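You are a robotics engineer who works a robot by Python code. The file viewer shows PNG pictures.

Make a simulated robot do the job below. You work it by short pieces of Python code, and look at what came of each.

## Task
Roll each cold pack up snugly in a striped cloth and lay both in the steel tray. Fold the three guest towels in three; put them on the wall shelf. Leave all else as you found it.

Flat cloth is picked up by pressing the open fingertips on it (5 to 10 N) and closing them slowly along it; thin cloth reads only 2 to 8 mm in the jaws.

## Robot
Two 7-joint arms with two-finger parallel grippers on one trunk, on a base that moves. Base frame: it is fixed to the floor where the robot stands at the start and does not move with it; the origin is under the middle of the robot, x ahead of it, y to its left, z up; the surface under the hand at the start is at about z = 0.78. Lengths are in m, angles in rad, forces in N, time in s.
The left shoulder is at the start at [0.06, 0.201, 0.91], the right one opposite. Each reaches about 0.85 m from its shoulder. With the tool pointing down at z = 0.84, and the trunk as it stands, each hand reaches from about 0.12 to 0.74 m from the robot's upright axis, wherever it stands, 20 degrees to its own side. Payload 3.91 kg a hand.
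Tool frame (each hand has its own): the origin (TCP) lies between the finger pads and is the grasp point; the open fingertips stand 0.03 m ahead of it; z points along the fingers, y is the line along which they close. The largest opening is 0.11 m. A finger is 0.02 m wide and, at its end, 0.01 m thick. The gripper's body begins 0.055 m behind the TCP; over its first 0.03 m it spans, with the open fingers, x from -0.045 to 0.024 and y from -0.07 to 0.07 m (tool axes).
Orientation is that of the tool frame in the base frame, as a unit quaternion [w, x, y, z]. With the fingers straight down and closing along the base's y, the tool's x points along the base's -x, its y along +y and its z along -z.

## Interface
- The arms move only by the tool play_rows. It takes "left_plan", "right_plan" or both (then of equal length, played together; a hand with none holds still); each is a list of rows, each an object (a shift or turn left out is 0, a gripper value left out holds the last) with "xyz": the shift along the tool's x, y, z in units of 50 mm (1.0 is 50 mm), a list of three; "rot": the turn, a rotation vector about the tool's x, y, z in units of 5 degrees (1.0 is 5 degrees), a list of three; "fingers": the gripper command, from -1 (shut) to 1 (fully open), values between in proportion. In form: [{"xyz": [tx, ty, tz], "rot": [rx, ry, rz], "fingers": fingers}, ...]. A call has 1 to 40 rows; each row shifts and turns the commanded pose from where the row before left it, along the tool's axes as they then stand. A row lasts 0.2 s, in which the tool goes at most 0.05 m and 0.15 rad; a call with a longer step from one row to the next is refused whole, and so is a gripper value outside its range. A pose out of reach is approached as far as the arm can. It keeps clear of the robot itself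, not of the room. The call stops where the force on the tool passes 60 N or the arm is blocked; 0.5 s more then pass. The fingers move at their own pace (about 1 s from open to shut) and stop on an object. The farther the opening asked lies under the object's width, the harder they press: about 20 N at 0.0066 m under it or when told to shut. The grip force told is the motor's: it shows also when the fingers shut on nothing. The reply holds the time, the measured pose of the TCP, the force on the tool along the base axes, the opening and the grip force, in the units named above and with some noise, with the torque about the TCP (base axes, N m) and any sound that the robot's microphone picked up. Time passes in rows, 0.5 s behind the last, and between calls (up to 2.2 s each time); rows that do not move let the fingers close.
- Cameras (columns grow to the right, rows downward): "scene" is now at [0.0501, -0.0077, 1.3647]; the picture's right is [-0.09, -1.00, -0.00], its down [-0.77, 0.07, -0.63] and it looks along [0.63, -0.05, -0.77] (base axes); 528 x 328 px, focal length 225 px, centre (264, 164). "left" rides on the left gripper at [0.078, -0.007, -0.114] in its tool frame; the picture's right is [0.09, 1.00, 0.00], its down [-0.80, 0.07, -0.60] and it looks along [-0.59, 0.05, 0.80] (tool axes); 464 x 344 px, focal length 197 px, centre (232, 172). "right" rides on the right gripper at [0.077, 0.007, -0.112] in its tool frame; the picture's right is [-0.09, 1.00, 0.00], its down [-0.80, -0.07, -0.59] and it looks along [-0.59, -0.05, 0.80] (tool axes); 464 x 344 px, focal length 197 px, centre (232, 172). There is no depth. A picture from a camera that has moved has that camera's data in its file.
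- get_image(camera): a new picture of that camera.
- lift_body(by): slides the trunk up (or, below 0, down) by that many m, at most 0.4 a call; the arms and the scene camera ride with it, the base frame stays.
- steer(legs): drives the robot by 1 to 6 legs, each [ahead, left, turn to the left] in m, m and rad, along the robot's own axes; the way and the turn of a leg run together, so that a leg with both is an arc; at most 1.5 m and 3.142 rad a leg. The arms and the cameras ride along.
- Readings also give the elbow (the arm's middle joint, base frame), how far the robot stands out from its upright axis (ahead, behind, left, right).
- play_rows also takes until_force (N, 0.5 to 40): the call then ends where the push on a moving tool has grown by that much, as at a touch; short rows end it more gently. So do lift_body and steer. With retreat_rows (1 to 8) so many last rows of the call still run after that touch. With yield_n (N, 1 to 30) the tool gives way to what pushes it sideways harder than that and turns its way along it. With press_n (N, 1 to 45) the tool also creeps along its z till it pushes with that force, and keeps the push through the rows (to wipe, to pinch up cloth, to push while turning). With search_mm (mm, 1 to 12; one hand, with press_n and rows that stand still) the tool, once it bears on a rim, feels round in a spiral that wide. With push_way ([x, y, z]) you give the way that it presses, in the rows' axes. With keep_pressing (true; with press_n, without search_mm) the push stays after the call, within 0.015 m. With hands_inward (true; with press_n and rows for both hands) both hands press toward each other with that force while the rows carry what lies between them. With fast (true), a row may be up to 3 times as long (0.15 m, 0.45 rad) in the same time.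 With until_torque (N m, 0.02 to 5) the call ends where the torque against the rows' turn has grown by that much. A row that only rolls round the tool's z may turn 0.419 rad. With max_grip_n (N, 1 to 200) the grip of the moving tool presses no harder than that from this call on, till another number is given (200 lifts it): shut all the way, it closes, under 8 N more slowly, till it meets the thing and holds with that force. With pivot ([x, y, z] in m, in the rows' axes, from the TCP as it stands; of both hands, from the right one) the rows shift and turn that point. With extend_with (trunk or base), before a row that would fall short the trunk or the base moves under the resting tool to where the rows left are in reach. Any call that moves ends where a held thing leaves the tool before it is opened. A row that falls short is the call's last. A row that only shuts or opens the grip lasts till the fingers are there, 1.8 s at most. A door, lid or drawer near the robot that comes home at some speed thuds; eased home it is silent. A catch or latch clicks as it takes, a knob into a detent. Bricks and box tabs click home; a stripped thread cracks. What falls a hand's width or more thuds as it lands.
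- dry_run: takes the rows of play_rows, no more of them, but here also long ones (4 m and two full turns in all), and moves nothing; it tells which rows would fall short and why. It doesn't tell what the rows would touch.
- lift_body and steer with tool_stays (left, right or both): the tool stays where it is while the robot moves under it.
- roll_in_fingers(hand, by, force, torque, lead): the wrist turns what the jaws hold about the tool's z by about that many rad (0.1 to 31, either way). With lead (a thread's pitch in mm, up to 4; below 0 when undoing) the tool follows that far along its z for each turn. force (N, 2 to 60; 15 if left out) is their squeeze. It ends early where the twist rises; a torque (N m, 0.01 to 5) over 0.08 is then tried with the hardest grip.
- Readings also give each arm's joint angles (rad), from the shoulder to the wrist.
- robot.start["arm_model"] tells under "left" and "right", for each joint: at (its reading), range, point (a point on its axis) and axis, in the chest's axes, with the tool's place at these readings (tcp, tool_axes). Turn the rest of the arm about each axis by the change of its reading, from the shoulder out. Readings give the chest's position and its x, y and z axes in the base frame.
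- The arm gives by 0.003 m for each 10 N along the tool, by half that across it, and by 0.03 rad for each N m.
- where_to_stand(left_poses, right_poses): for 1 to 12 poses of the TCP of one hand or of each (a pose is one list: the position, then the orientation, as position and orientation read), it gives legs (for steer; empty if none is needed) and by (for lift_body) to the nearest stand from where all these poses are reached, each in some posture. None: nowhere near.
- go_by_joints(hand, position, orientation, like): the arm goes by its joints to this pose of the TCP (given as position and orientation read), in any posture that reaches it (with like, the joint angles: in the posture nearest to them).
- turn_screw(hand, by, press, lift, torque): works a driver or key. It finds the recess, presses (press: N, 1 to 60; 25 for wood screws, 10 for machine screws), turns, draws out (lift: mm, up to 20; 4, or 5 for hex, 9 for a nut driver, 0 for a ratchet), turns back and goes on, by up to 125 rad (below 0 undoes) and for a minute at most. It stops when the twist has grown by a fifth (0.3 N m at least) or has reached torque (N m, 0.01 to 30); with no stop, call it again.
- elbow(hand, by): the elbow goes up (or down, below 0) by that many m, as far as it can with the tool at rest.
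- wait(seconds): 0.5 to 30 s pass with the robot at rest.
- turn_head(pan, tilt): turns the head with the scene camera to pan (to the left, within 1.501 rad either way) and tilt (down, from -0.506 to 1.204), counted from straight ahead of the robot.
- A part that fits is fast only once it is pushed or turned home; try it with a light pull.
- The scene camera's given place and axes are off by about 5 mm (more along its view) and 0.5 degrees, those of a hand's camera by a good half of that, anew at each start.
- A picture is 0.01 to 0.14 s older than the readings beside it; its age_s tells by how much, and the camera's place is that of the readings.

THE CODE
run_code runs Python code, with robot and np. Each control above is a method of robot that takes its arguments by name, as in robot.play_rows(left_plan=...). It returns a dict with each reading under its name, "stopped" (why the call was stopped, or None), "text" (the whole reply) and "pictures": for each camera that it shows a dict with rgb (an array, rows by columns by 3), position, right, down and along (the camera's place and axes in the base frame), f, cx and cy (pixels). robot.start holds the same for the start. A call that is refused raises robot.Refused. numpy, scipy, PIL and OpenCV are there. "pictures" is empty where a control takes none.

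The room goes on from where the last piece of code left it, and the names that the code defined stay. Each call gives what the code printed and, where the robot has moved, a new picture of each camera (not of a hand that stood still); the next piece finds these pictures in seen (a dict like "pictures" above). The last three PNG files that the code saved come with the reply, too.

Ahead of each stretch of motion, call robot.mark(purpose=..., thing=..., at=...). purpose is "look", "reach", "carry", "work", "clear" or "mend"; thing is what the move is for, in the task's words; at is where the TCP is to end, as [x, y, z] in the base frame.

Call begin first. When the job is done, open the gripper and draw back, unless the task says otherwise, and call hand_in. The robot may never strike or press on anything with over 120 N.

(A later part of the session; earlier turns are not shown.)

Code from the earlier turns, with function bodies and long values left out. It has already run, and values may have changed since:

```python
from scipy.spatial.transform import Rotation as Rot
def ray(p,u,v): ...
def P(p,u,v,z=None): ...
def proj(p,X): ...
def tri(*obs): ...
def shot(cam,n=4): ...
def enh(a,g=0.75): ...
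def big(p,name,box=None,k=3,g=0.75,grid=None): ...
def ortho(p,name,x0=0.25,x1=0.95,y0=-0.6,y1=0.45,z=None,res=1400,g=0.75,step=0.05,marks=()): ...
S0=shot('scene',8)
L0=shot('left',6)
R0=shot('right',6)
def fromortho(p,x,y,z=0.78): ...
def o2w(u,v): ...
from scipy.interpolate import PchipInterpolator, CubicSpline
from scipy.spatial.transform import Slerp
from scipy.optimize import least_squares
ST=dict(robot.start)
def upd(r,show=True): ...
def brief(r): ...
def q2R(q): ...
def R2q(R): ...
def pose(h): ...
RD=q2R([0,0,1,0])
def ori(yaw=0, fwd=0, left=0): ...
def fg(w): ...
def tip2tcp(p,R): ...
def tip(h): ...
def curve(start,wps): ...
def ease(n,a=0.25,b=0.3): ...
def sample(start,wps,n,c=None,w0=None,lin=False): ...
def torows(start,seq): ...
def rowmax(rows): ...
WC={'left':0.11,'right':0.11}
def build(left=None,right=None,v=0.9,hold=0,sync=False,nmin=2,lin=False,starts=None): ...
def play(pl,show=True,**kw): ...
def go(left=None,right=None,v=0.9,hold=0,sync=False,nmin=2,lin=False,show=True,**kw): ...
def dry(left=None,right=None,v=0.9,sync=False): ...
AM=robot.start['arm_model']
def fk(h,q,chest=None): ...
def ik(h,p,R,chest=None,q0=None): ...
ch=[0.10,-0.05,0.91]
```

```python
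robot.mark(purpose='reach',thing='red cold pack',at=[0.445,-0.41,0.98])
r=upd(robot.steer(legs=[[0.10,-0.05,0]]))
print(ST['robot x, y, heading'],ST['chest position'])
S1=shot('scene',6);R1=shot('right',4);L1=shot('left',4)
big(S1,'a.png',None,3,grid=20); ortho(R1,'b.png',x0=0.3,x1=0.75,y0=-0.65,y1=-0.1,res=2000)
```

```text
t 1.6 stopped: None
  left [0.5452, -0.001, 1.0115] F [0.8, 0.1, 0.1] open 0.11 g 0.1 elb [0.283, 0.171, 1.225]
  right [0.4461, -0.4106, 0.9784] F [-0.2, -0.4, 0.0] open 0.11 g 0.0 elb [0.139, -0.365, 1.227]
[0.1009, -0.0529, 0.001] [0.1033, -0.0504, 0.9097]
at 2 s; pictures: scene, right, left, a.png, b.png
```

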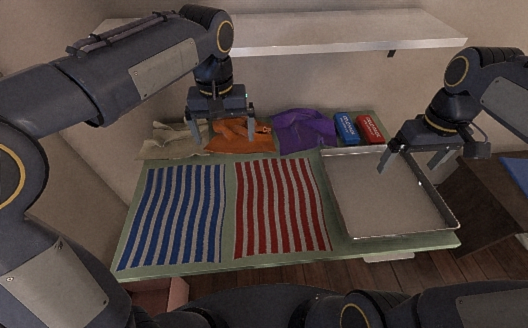

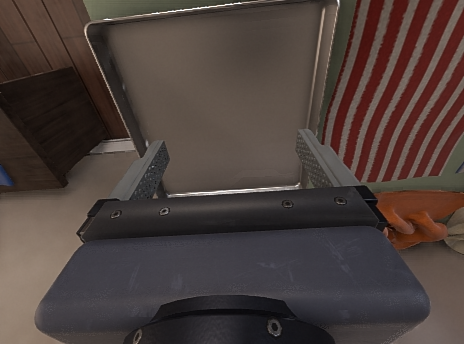

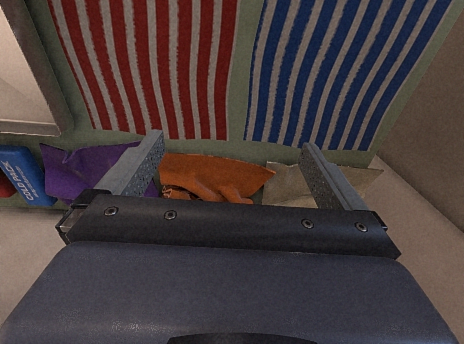

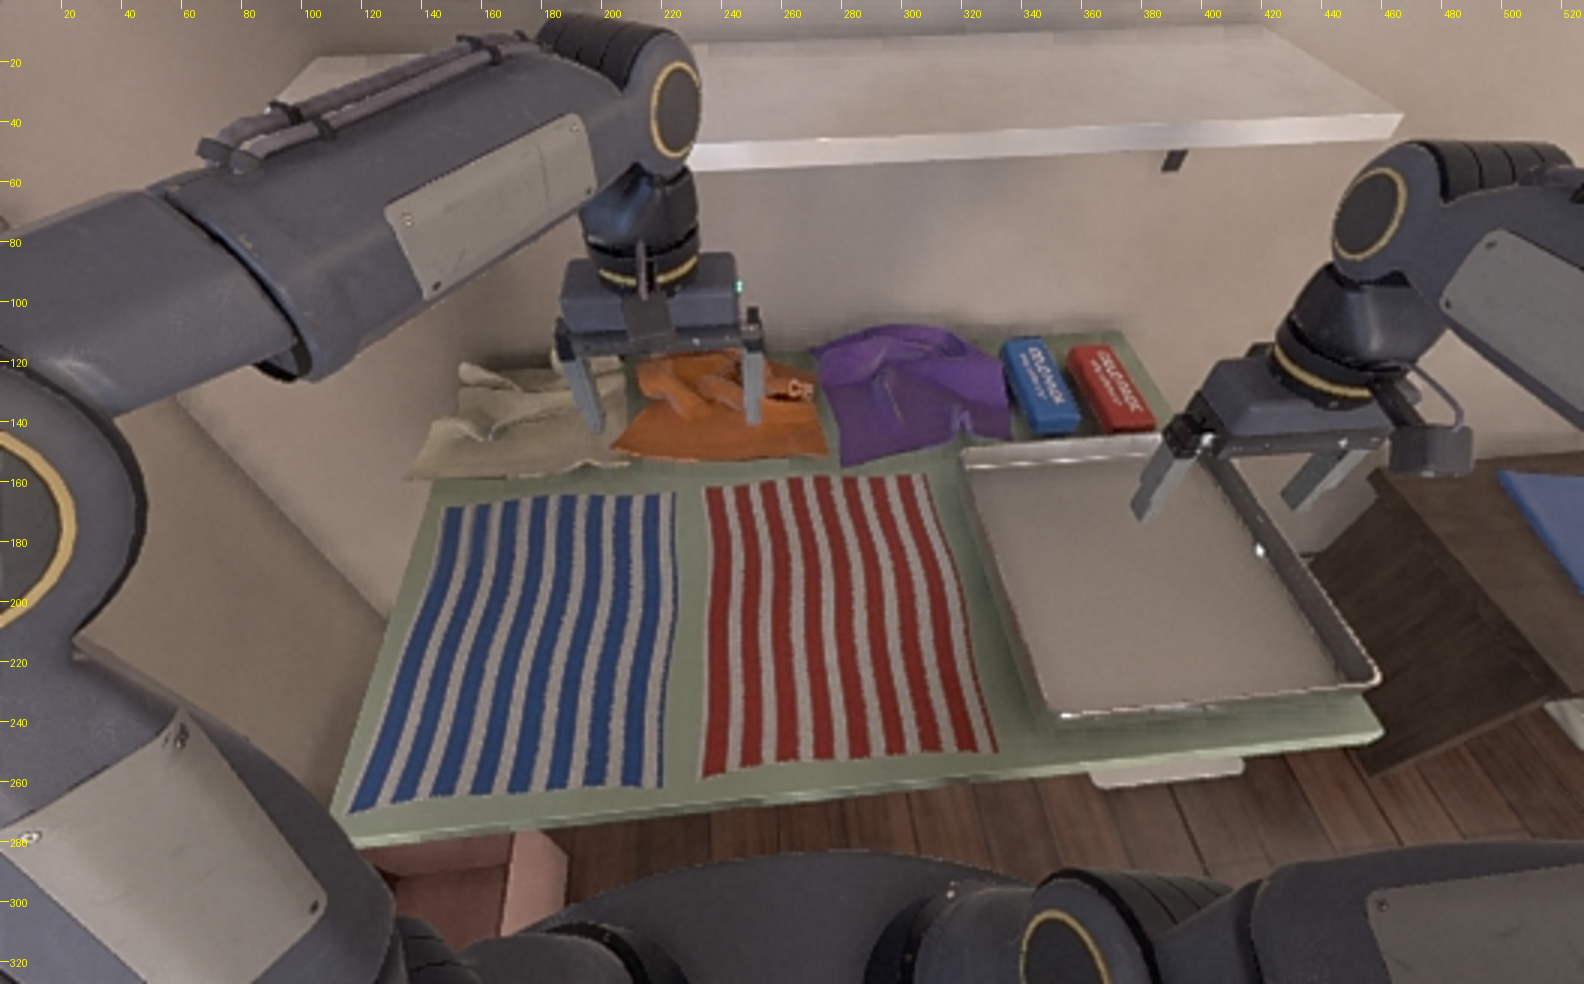

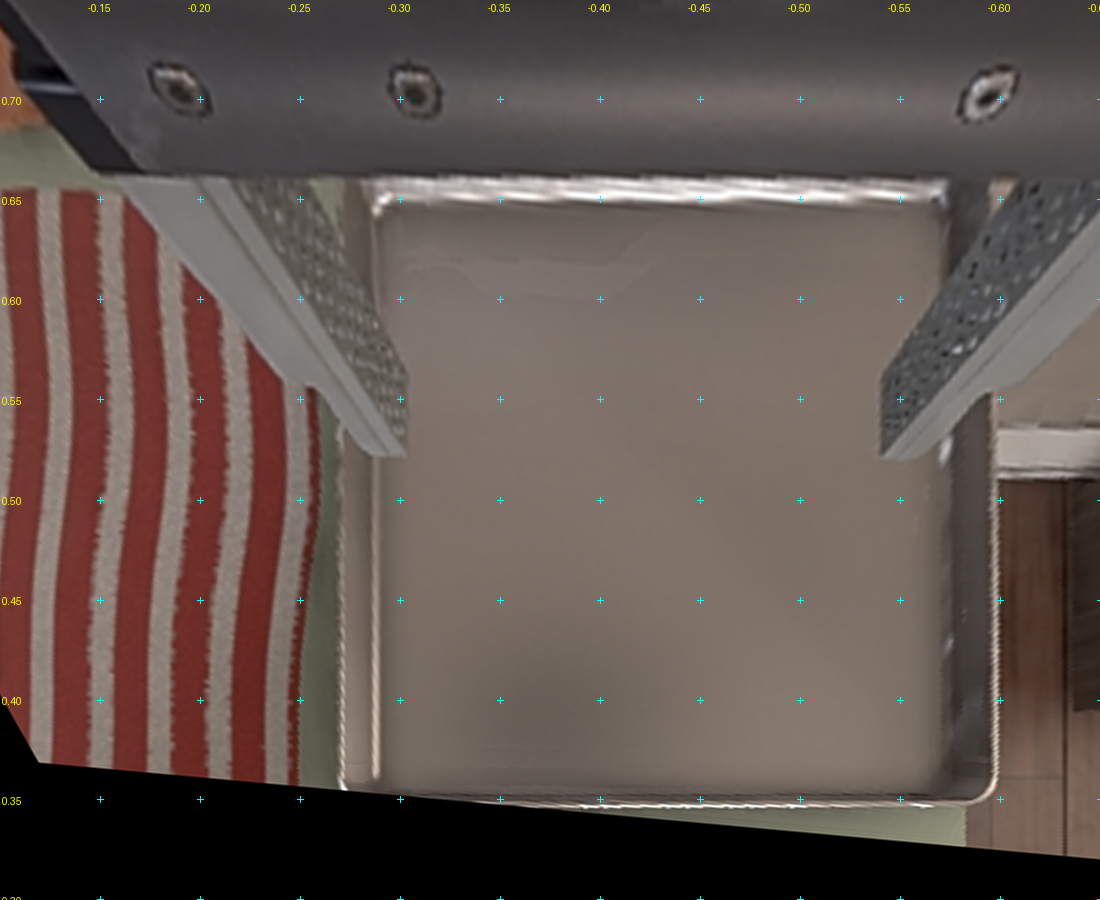

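```python
print(tri((S0,459.3,20.6),(S1,467,37.3)))
print(tri((S0,455.6,28),(S1,463,45.5)))
print(tri((S0,135.8,5.6),(S1,105.5,18.7)))
for z in (1.12,1.13,1.14,1.15): print(z,[P(S1,u,v,z).round(3)[:2] for u,v in [(467,37.3),(230,47.5),(105.5,18.7),(422,9)]])
ortho(S1,'a.png',x0=0.62,x1=0.92,y0=-0.62,y1=-0.3,z=0.801,res=3000,step=0.02)
ortho(L1,'b.png',x0=0.62,x1=0.92,y0=-0.62,y1=-0.3,z=0.801,res=3000,step=0.02)
```

```text
(array([ 0.65688691, -0.56593262,  1.14962808]), [array([ 0.3, -0.2]), array([-0.3,  0.2])])
(array([ 0.64542091, -0.55755673,  1.13674255]), [array([ 0.4, -0.2]), array([-0.4,  0.2])])
(array([0.86527279, 0.30274834, 1.14564712]), [array([-0., -0.]), array([0., 0.])])
1.12 [array([ 0.727, -0.638]), array([ 0.723, -0.025]), array([0.949, 0.345]), array([ 0.945, -0.636])]
1.13 [array([ 0.704, -0.614]), array([ 0.7  , -0.026]), array([0.916, 0.329]), array([ 0.913, -0.613])]
1.14 [array([ 0.68, -0.59]), array([ 0.676, -0.028]), array([0.884, 0.312]), array([ 0.88 , -0.589])]
1.15 [array([ 0.657, -0.566]), array([ 0.653, -0.029]), array([0.851, 0.296]), array([ 0.848, -0.565])]
at 2 s; pictures: a.png, b.png
```

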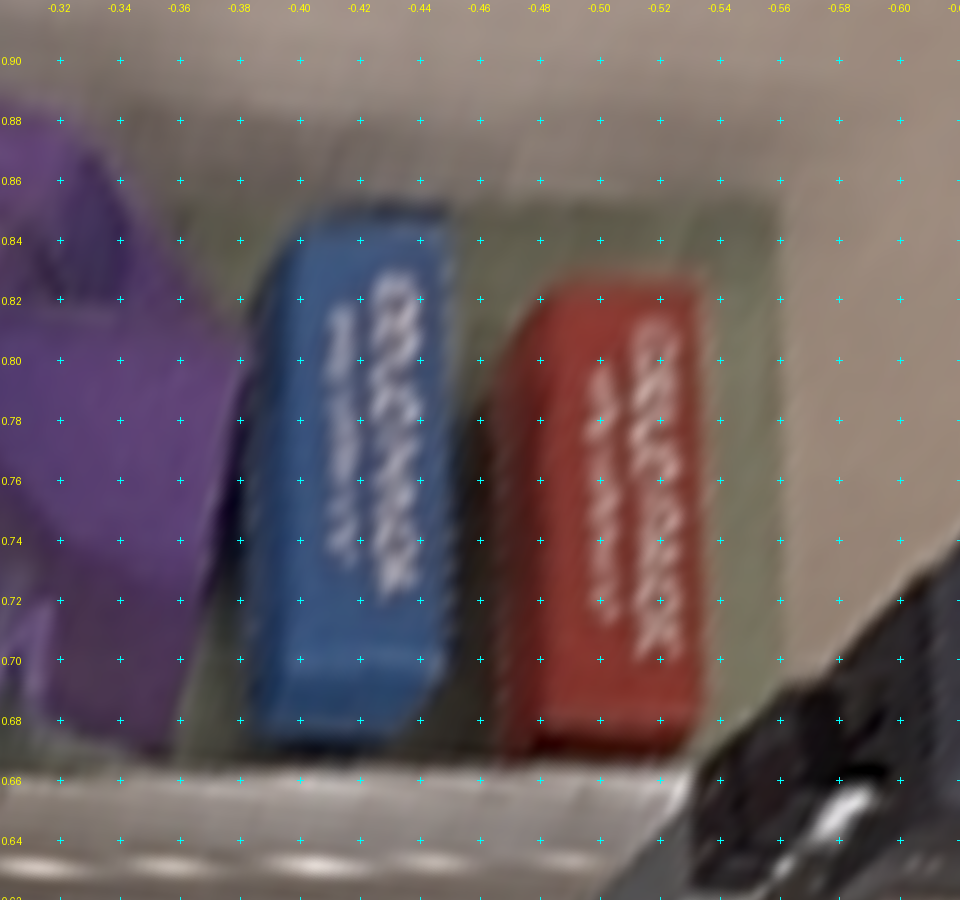

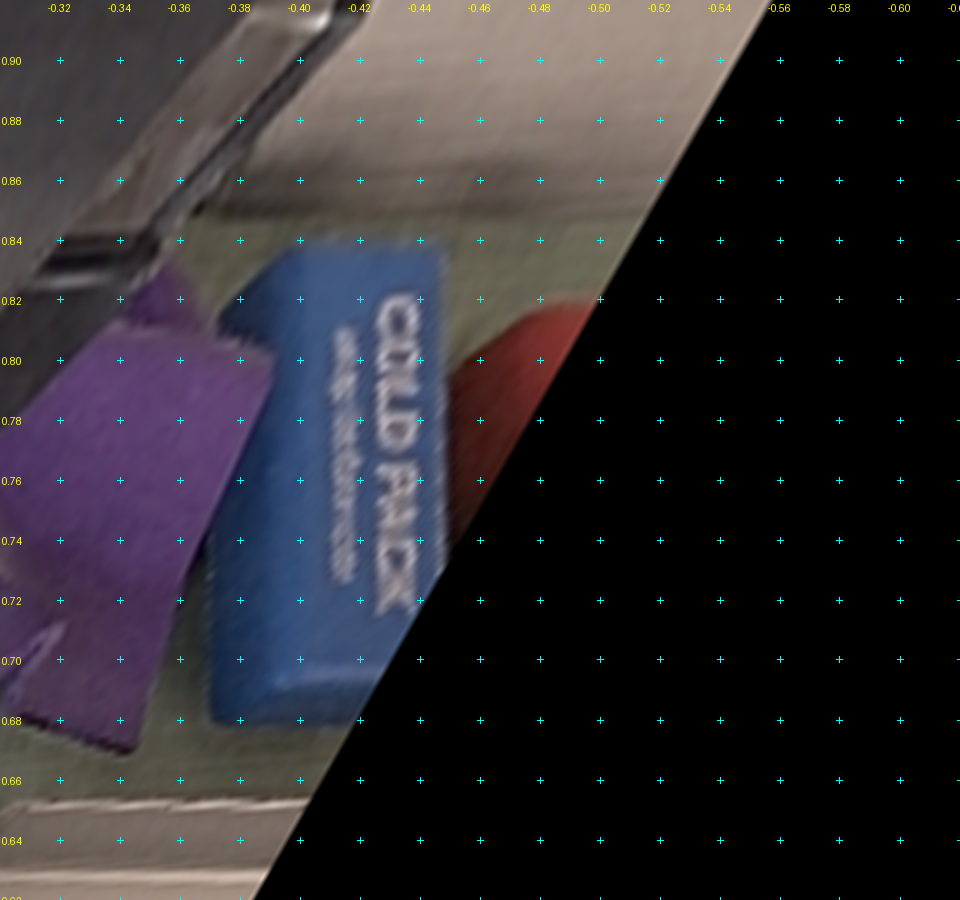

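```python
Rp=ori(0,28)
rw=[([0.58,-0.48,0.90],ori(0,18),0.09),([0.715,-0.506,0.862],Rp,0.08)]
lw=[([0.37,0.06,0.93],ori(-90),0.04)]
dry(lw,rw)
robot.mark(purpose='reach',thing='red cold pack',at=[0.715,-0.506,0.862])
go(lw,rw)
R2=shot('right',4);S2=shot('scene',6)
big(R2,'a.png',None,3,grid=20)
ortho(R2,'b.png',x0=0.62,x1=0.92,y0=-0.62,y1=-0.3,z=0.801,res=3000,step=0.02)
big(S2,'c.png',(110,90,400,290),5,grid=20)
```

```text
dry 15 every row is in reach
rows 15
t 5.7 stopped: None
  left [0.3684, 0.0605, 0.9307] F [0.6, 0.0, 0.1] open 0.0399 g 0.0 elb [0.155, 0.272, 1.226]
  right [0.7136, -0.505, 0.8639] F [-0.1, -0.3, -0.5] open 0.0811 g 0.1 elb [0.341, -0.403, 1.153]
  > left joints allow a turn about the tool's z of: [2.094, -3.665]
  > right joints allow a turn about the tool's z of: [4.014, -2.967]
at 6 s; pictures: scene, right, left, a.png, b.png, c.png
```

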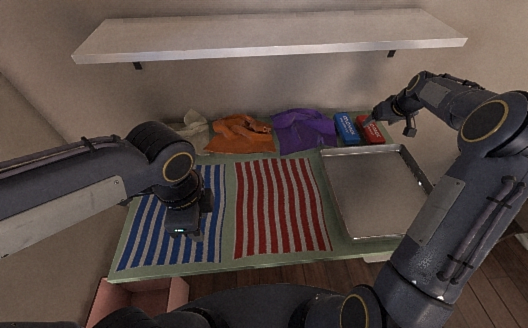

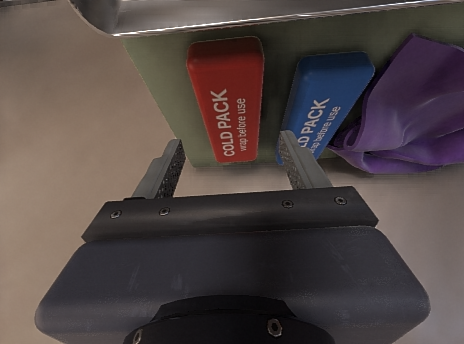

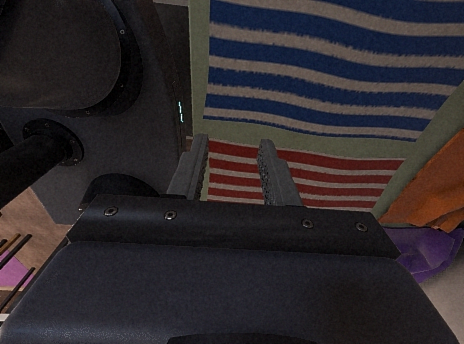

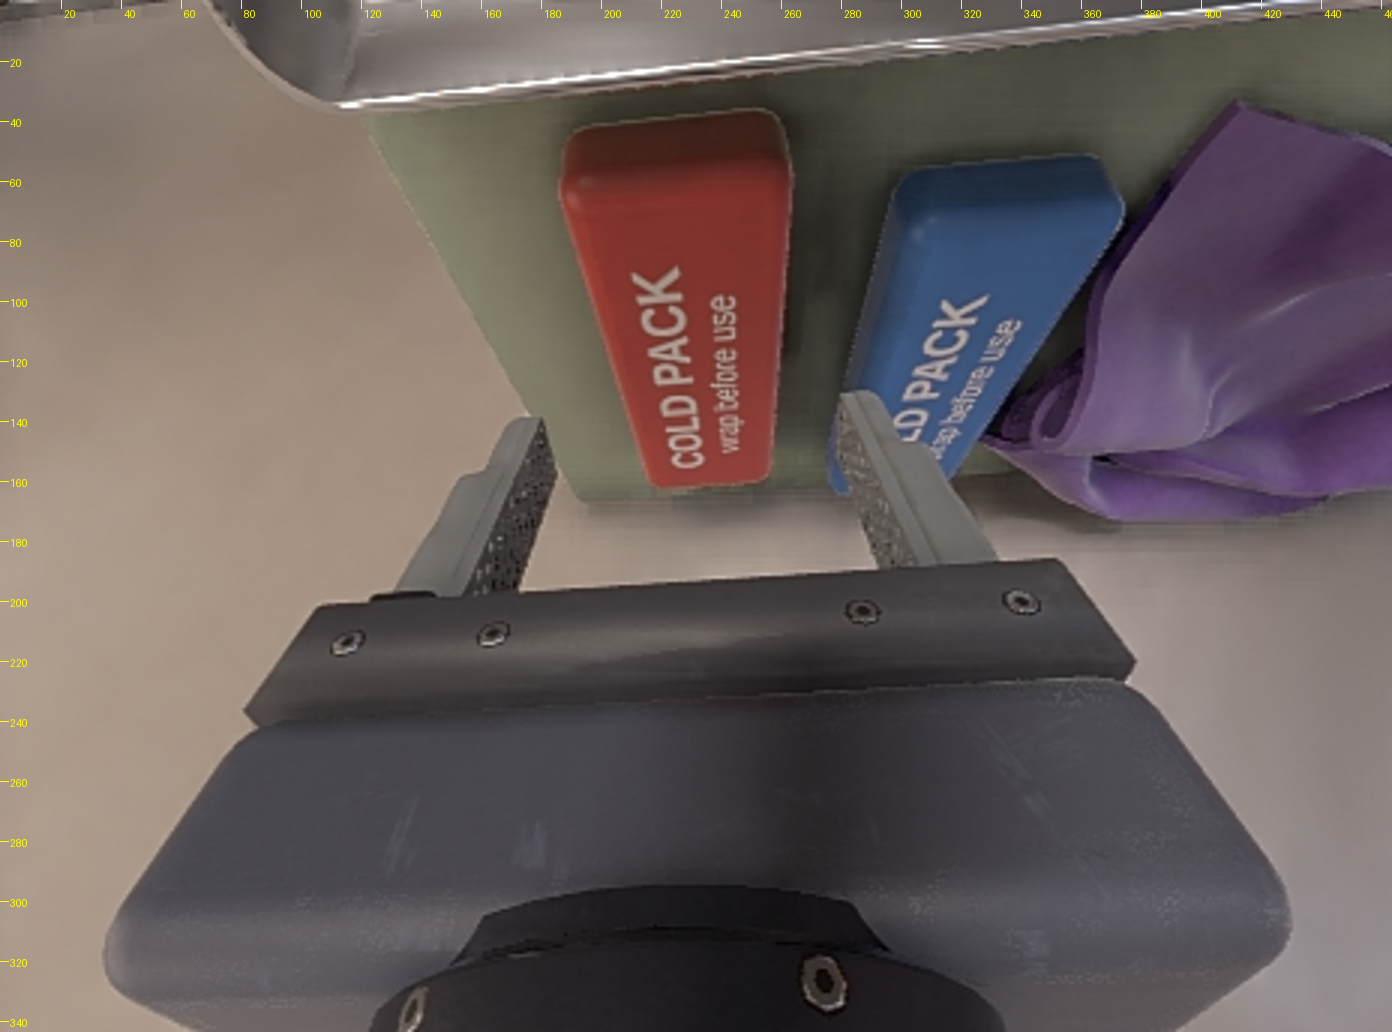

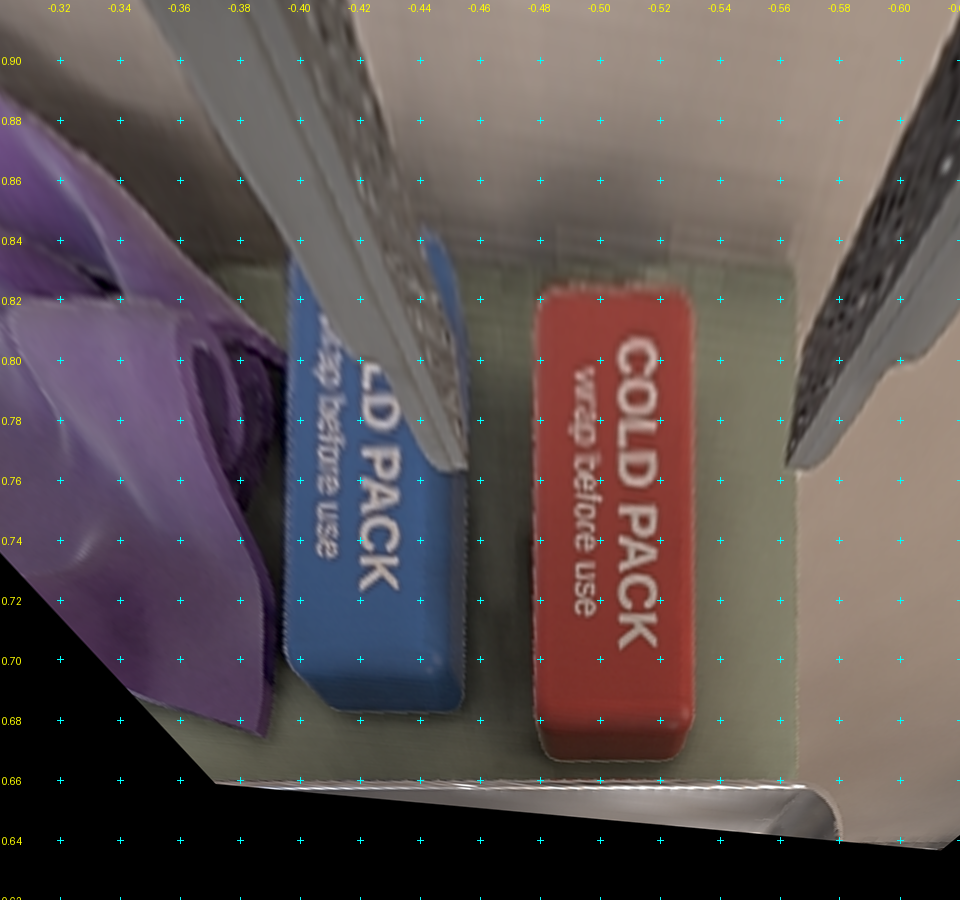

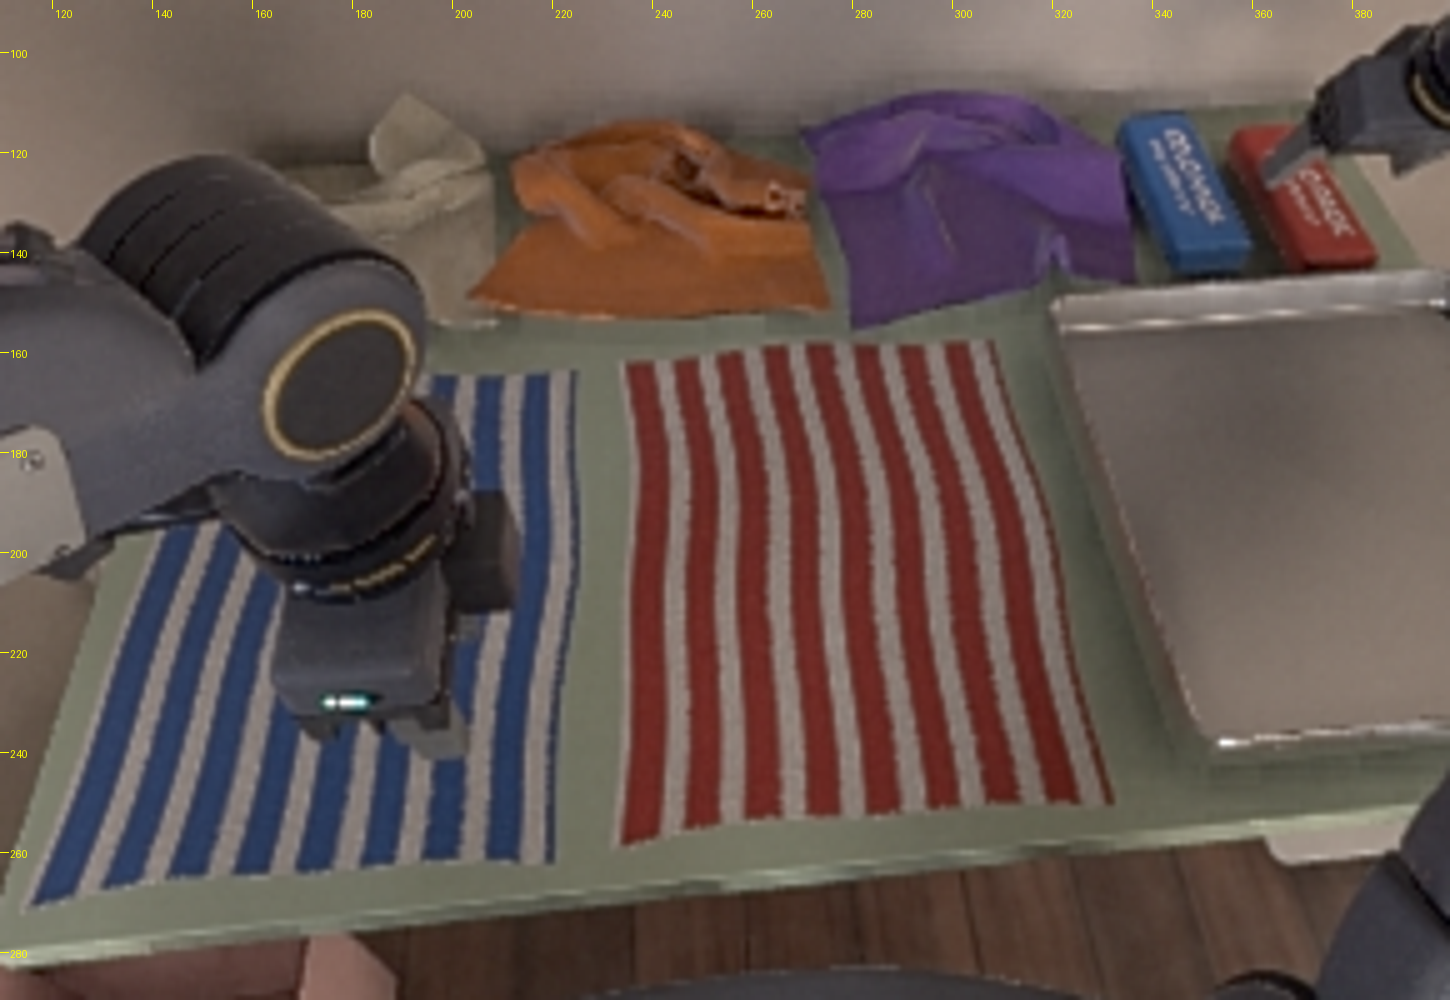

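```python
g=tip2tcp([0.756,-0.5045,0.780],Rp)
robot.mark(purpose='reach',thing='red cold pack',at=list(g))
go(right=[(g+[-0.015,0,0.032],Rp,0.068),(g,Rp,0.068)],v=0.45)
def grip(hands,w,**kw):
    r=robot.play_rows(**{h+'_plan':[{'xyz':[0,0,0],'fingers':fg(w)}] for h in hands},**kw)
    for h in hands: WC[h]=w
    return upd(r)
if abs(ST['right_contact_force'][2])<4: grip(['right'],0.0,max_grip_n=14)
```

```text
rows 4
t 6.7 stopped: None
  left [0.3675, 0.0609, 0.931] F [0.4, -0.1, 0.5] open 0.0399 g 0.0 elb [0.155, 0.272, 1.226]
  right [0.7396, -0.5053, 0.8112] F [-6.3, 0.3, 9.0] open 0.0679 g 0.1 elb [0.374, -0.41, 1.12]
  > right joints allow a turn about the tool's z of: [4.014, -2.967]
at 7 s; pictures: scene, right
```

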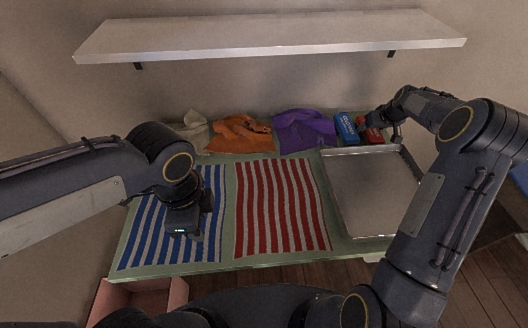

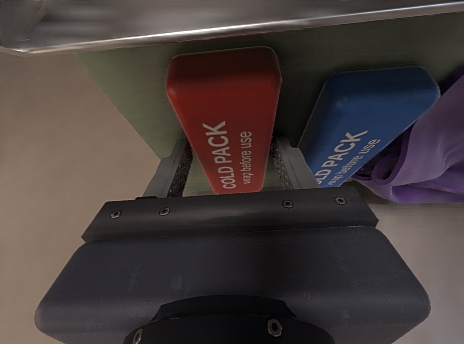

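```python
print(ST['right_wrist_torque'],ST['right_contact_force'],ST['right_orientation'],tip('right'))
R3=shot('right',4);S3=shot('scene',6)
big(R3,'a.png',(100,20,420,240),4,g=0.6,grid=20)
big(S3,'b.png',(320,80,460,180),9,g=0.6,grid=20)
print(R3['position'])
print(tri((R2,122.5,43),(R3,76,53)))
```

```text
[0.11, 0.12, 0.12] [-6.3, 0.3, 9.0] [0.243, -0.001, 0.97, -0.001] [ 0.75374335 -0.50534362  0.78474317]
[ 0.6189 -0.4982  0.8738]
(array([ 0.68289466, -0.58504551,  0.76429688]), [array([-0.2, -0.5]), array([0.4, 0.7])])
at 7 s; pictures: a.png, b.png
```

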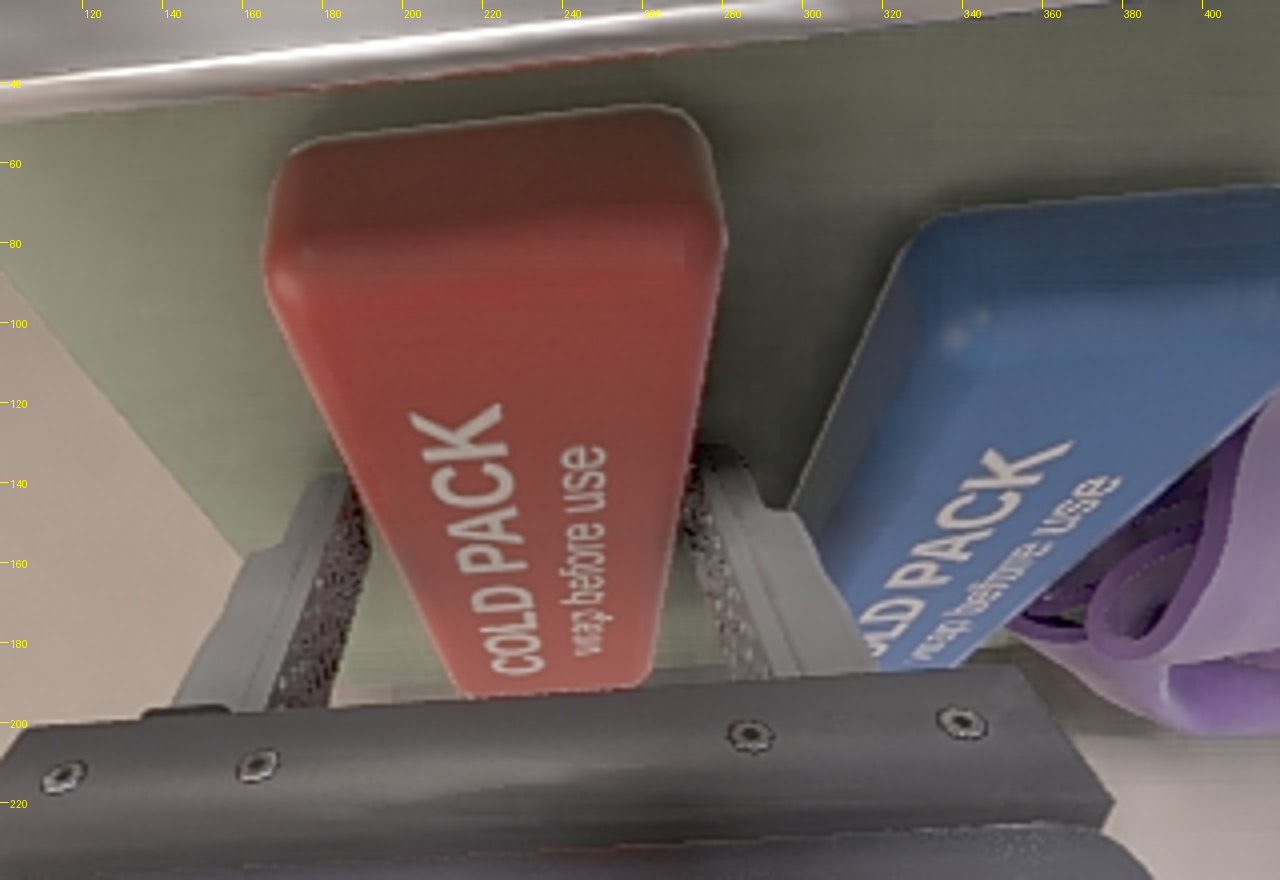

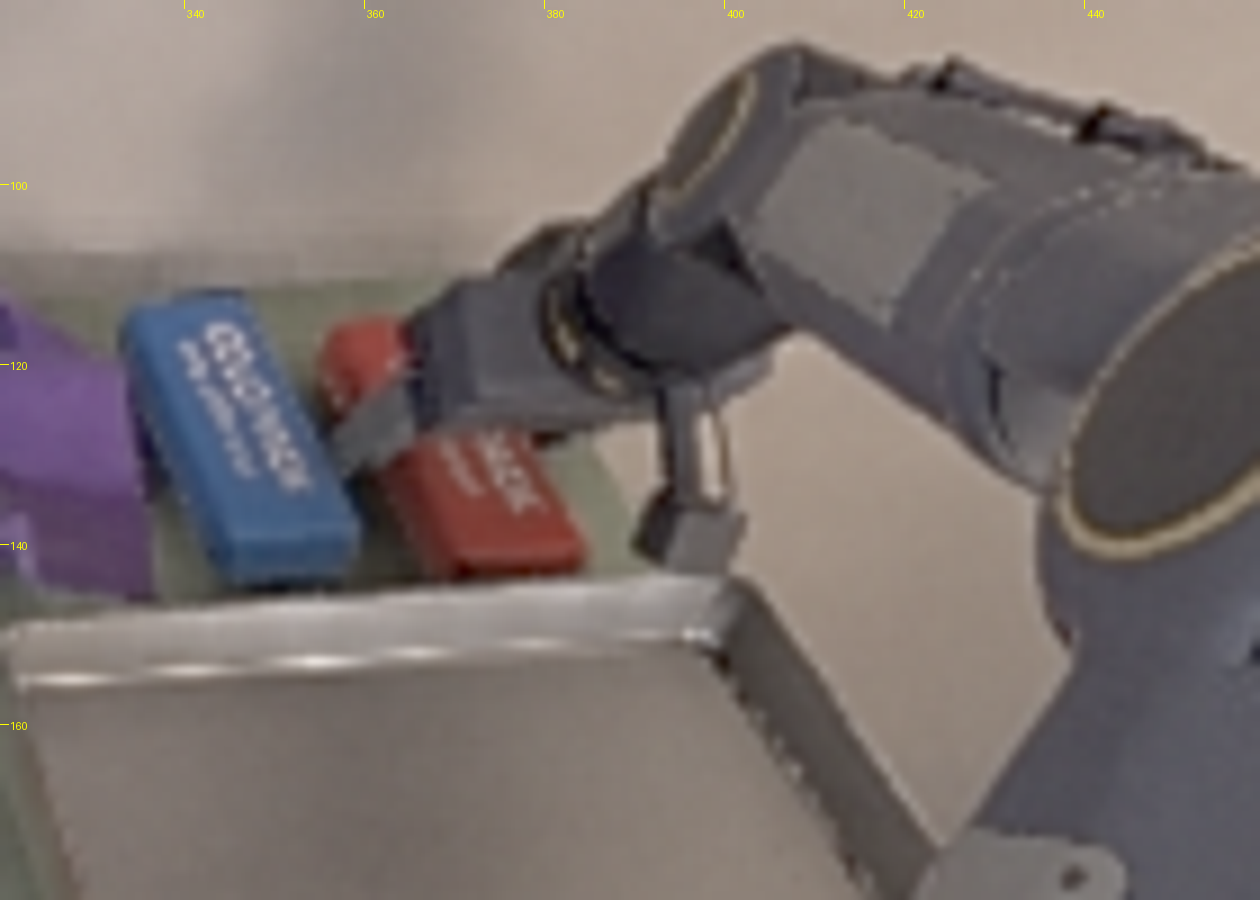

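```python
p,R=pose('right')
for s_ in(-1,1):
    print(proj(R3,p+R.apply([0.01,s_*0.034,0.03])),proj(R3,p+R.apply([0.01,s_*0.044,0.03])))
print('pack bottom', tri((R2,252,35.8),(R3,260,45.3)), tri((R2,196,41.5),(R3,181,54)))
print('text', tri((R2,225,88),(R3,224,120)), tri((R2,229,155),(R3,229,188)))
print('purple corner',tri((R2,413,33),(L1,76,150)))
robot.mark(purpose='reach',thing='red cold pack',at=list(p+[0,0,0.002]))
go(right=[(p+[0,0,0.003],Rp,0.04)],nmin=2,hold=4,max_grip_n=14)
```

```text
[187.32874979 136.83224277] [174.91243667 137.84314846]
[273.95508815 129.77933927] [287.02661279 128.71508787]
pack bottom (array([ 0.68816431, -0.48323618,  0.76425623]), [array([-0.4,  0.5]), array([ 0.5, -0.6])]) (array([ 0.68277279, -0.52567879,  0.77339558]), [array([0.2, 0.4]), array([-0.4, -0.5])])
text (array([ 0.70037998, -0.50617307,  0.80425552]), [array([0.5, 0. ]), array([-0.8, -0. ])]) (array([ 0.80085154, -0.5122353 ,  0.80404614]), [array([0.1, 0. ]), array([-0.2,  0. ])])
purple corner (array([ 0.71577664, -0.33272863,  0.74108451]), [array([-0.9,  2.7]), array([ 0. , -0.9])])
rows 6
t 8.3 stopped: None
  left [0.3685, 0.0606, 0.9307] F [0.3, 0.0, 0.4] open 0.0399 g 0.1 elb [0.155, 0.272, 1.226]
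  right [0.742, -0.5055, 0.8112] F [-2.4, -0.2, 4.5] open 0.0569 g 12.3 elb [0.376, -0.409, 1.118]
  > right joints allow a turn about the tool's z of: [4.014, -2.967]
at 8 s; pictures: scene, right
```

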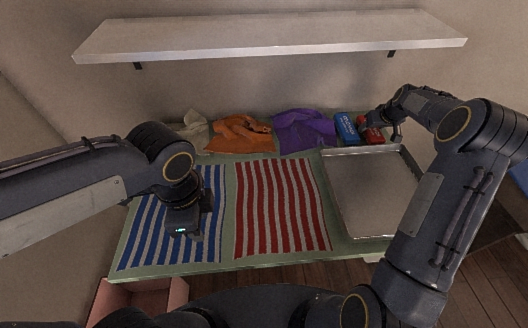

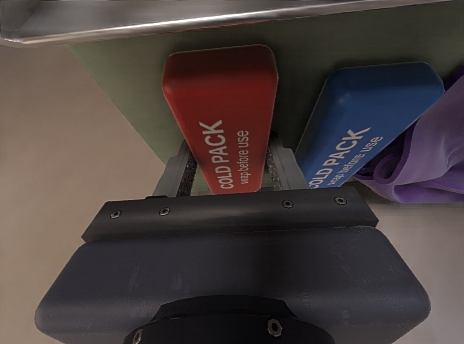

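```python
CMD={'left':None,'right':(g+[0,0,0.003],Rp)}
def start_of(h):
    m=pose(h); c=CMD.get(h)
    if c is not None and np.linalg.norm(c[0]-m[0])<0.008: return c
    return m
def go(left=None,right=None,v=0.9,hold=0,sync=False,nmin=2,lin=False,show=True,**kw):
    pl,seq=build(left,right,v,hold,sync,nmin,lin,starts={h:start_of(h) for h in('left','right')})
    r=play(pl,show,**kw)
    for h in seq: CMD[h]=None if (r['stopped'] or 'press_n' in kw) else (seq[h][-1][0],seq[h][-1][1])
    return r
Rq=Rot.from_euler('z',90,degrees=True)*Rp
rw=[([0.735,-0.503,0.85],Rp),([0.66,-0.46,0.885],Rot.from_euler('z',15,degrees=True)*Rp),([0.50,-0.24,0.885],Rot.from_euler('z',70,degrees=True)*Rp),([0.4435,-0.137,0.835],Rq)]
dry(right=rw)
robot.mark(purpose='carry',thing='red cold pack',at=[0.4435,-0.137,0.814])
go(right=rw,hold=2)
R4=shot('right',4);L4=shot('left',4);S4=shot('scene',4)
ortho(R4,'a.png',x0=0.28,x1=0.7,y0=-0.35,y1=0.1,res=2200)
ortho(L4,'b.png',x0=0.28,x1=0.7,y0=-0.35,y1=0.1,res=2200)
```

```text
dry 17 every row is in reach
rows 19
t 12.9 stopped: None
  left [0.3687, 0.0609, 0.9306] F [0.0, 0.1, 0.3] open 0.0399 g 0.0 elb [0.155, 0.272, 1.226]
  right [0.4449, -0.137, 0.8365] F [-0.6, 0.1, -2.7] open 0.0569 g 11.6 elb [0.247, -0.376, 1.212]
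  > right joints allow a turn about the tool's z of: [4.712, -2.793]
at 13 s; pictures: scene, right, a.png, b.png
```

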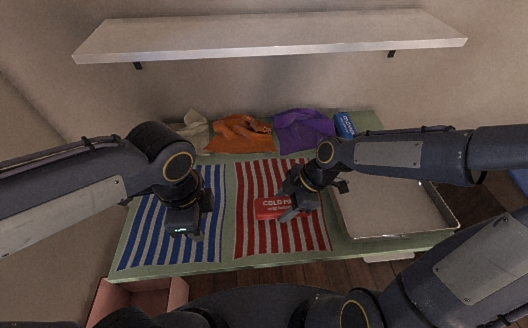

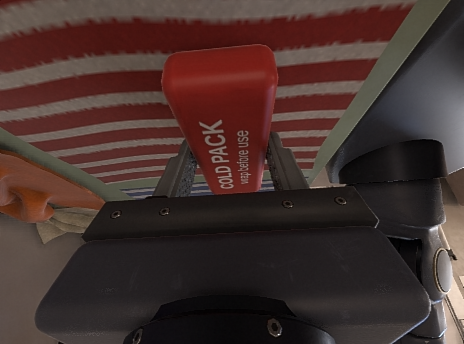

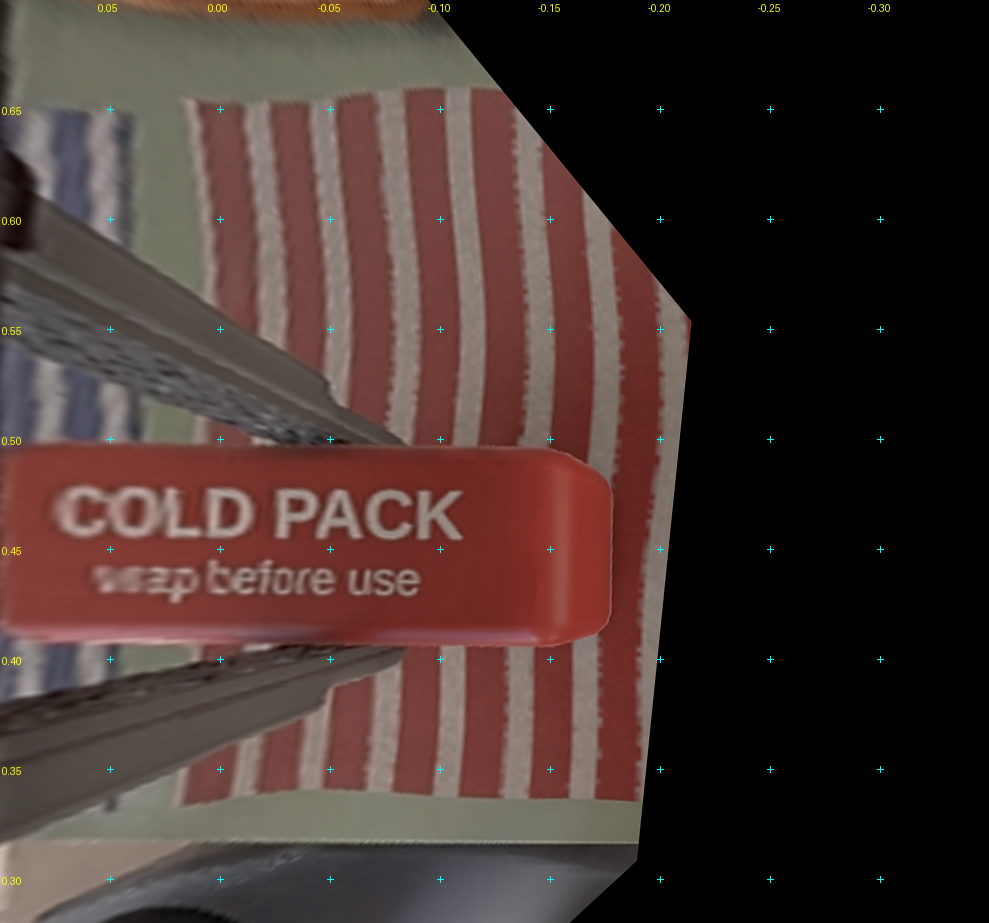

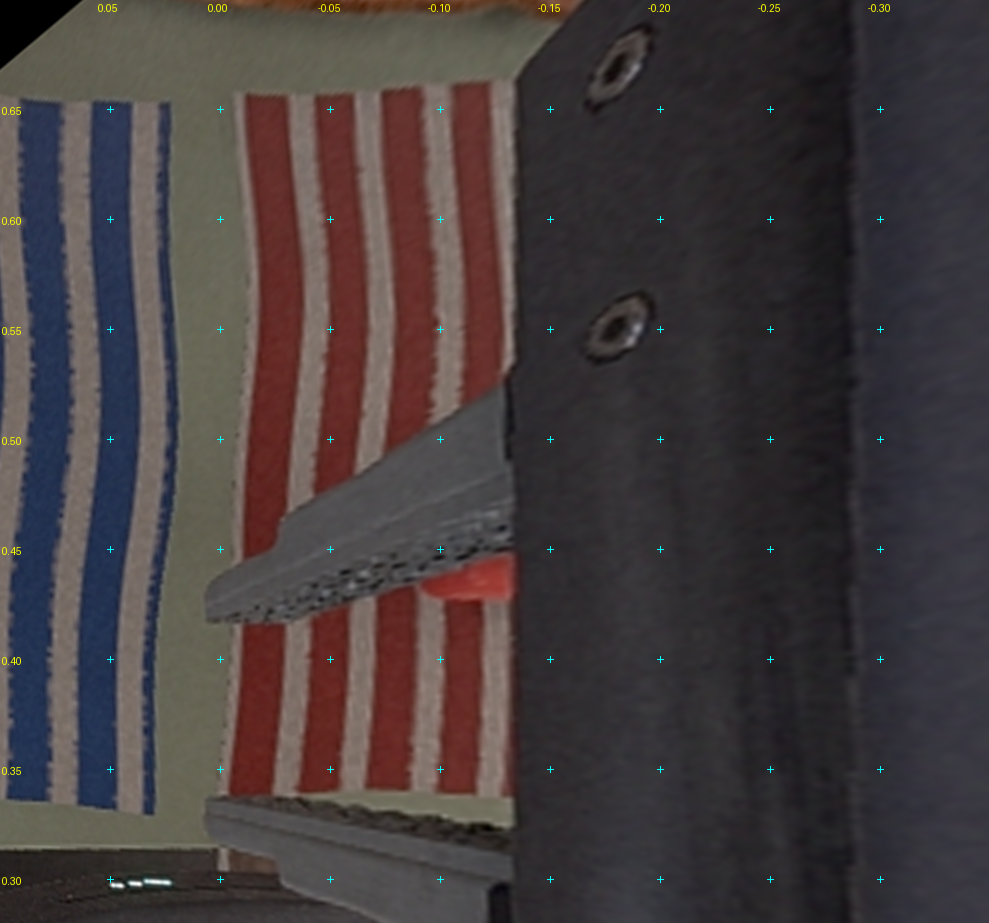

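```python
ZT=0.781
robot.mark(purpose='carry',thing='red cold pack',at=[0.4435,-0.137,0.8135])
go(right=[([0.4435,-0.137,0.8135],Rq)],v=0.3)
print(ST['right_wrist_torque'])
```

```text
rows 2
t 13.8 stopped: None
  left [0.3687, 0.0609, 0.9307] F [-0.1, 0.1, 0.2] open 0.0399 g 0.1 elb [0.155, 0.272, 1.226]
  right [0.4449, -0.1365, 0.8142] F [-0.6, 0.2, -2.6] open 0.0569 g 12.2 elb [0.265, -0.378, 1.206]
  > right joints allow a turn about the tool's z of: [5.411, -2.618]
[0.0, -0.07, -0.03]
at 14 s; pictures: scene, right
```

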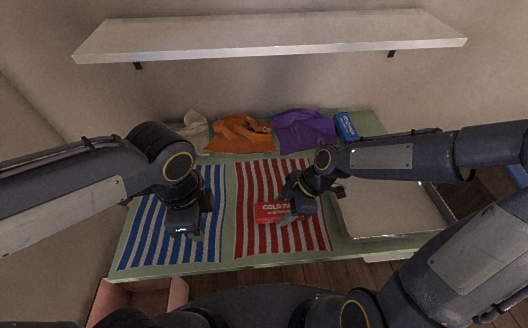

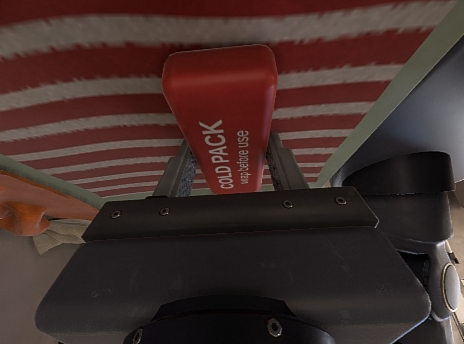

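```python
robot.mark(purpose='clear',thing='red cold pack',at=[0.4435,-0.137,0.8125])
go(right=[([0.4435,-0.137,0.8125],Rq,0.076)],nmin=1,hold=2,show=False,max_grip_n=200)
RL=ori(-90);RR=ori(90)
rw=[([0.4435,-0.15,0.855],ori(90,0,22),0.076),([0.40,-0.195,0.865],ori(90,0,8),0.05),([0.356,-0.208,0.828],RR,0.026)]
lw=[([0.358,-0.02,0.88],RL,0.03),([0.358,-0.048,0.828],RL,0.026)]
dry(lw,rw)
robot.mark(purpose='reach',thing='red striped cloth',at=[0.357,-0.208,0.828])
go(lw,rw,v=0.7)
R4=shot('right',4);L4=shot('left',4);S4=shot('scene',4)
ortho(R4,'a.png',x0=0.28,x1=0.52,y0=-0.30,y1=0.05,res=3000,step=0.02,marks=[tip('right'),tip('left')])
ortho(L4,'b.png',x0=0.28,x1=0.52,y0=-0.30,y1=0.05,res=3000,step=0.02,marks=[tip('right'),tip('left')])
```

```text
dry 6 every row is in reach
rows 7
t 16.2 stopped: None
  left [0.3572, -0.0482, 0.8272] F [0.2, 0.6, 0.3] open 0.0268 g 0.1 elb [0.266, 0.175, 1.2311]
  right [0.3573, -0.2079, 0.8285] F [-0.2, -0.2, -0.1] open 0.0259 g 0.0 elb [0.171, -0.367, 1.227]
  > left joints allow a turn about the tool's z of: [3.316, -4.189]
  > right joints allow a turn about the tool's z of: [3.84, -2.094]
at 16 s; pictures: scene, right, left, a.png, b.png
```

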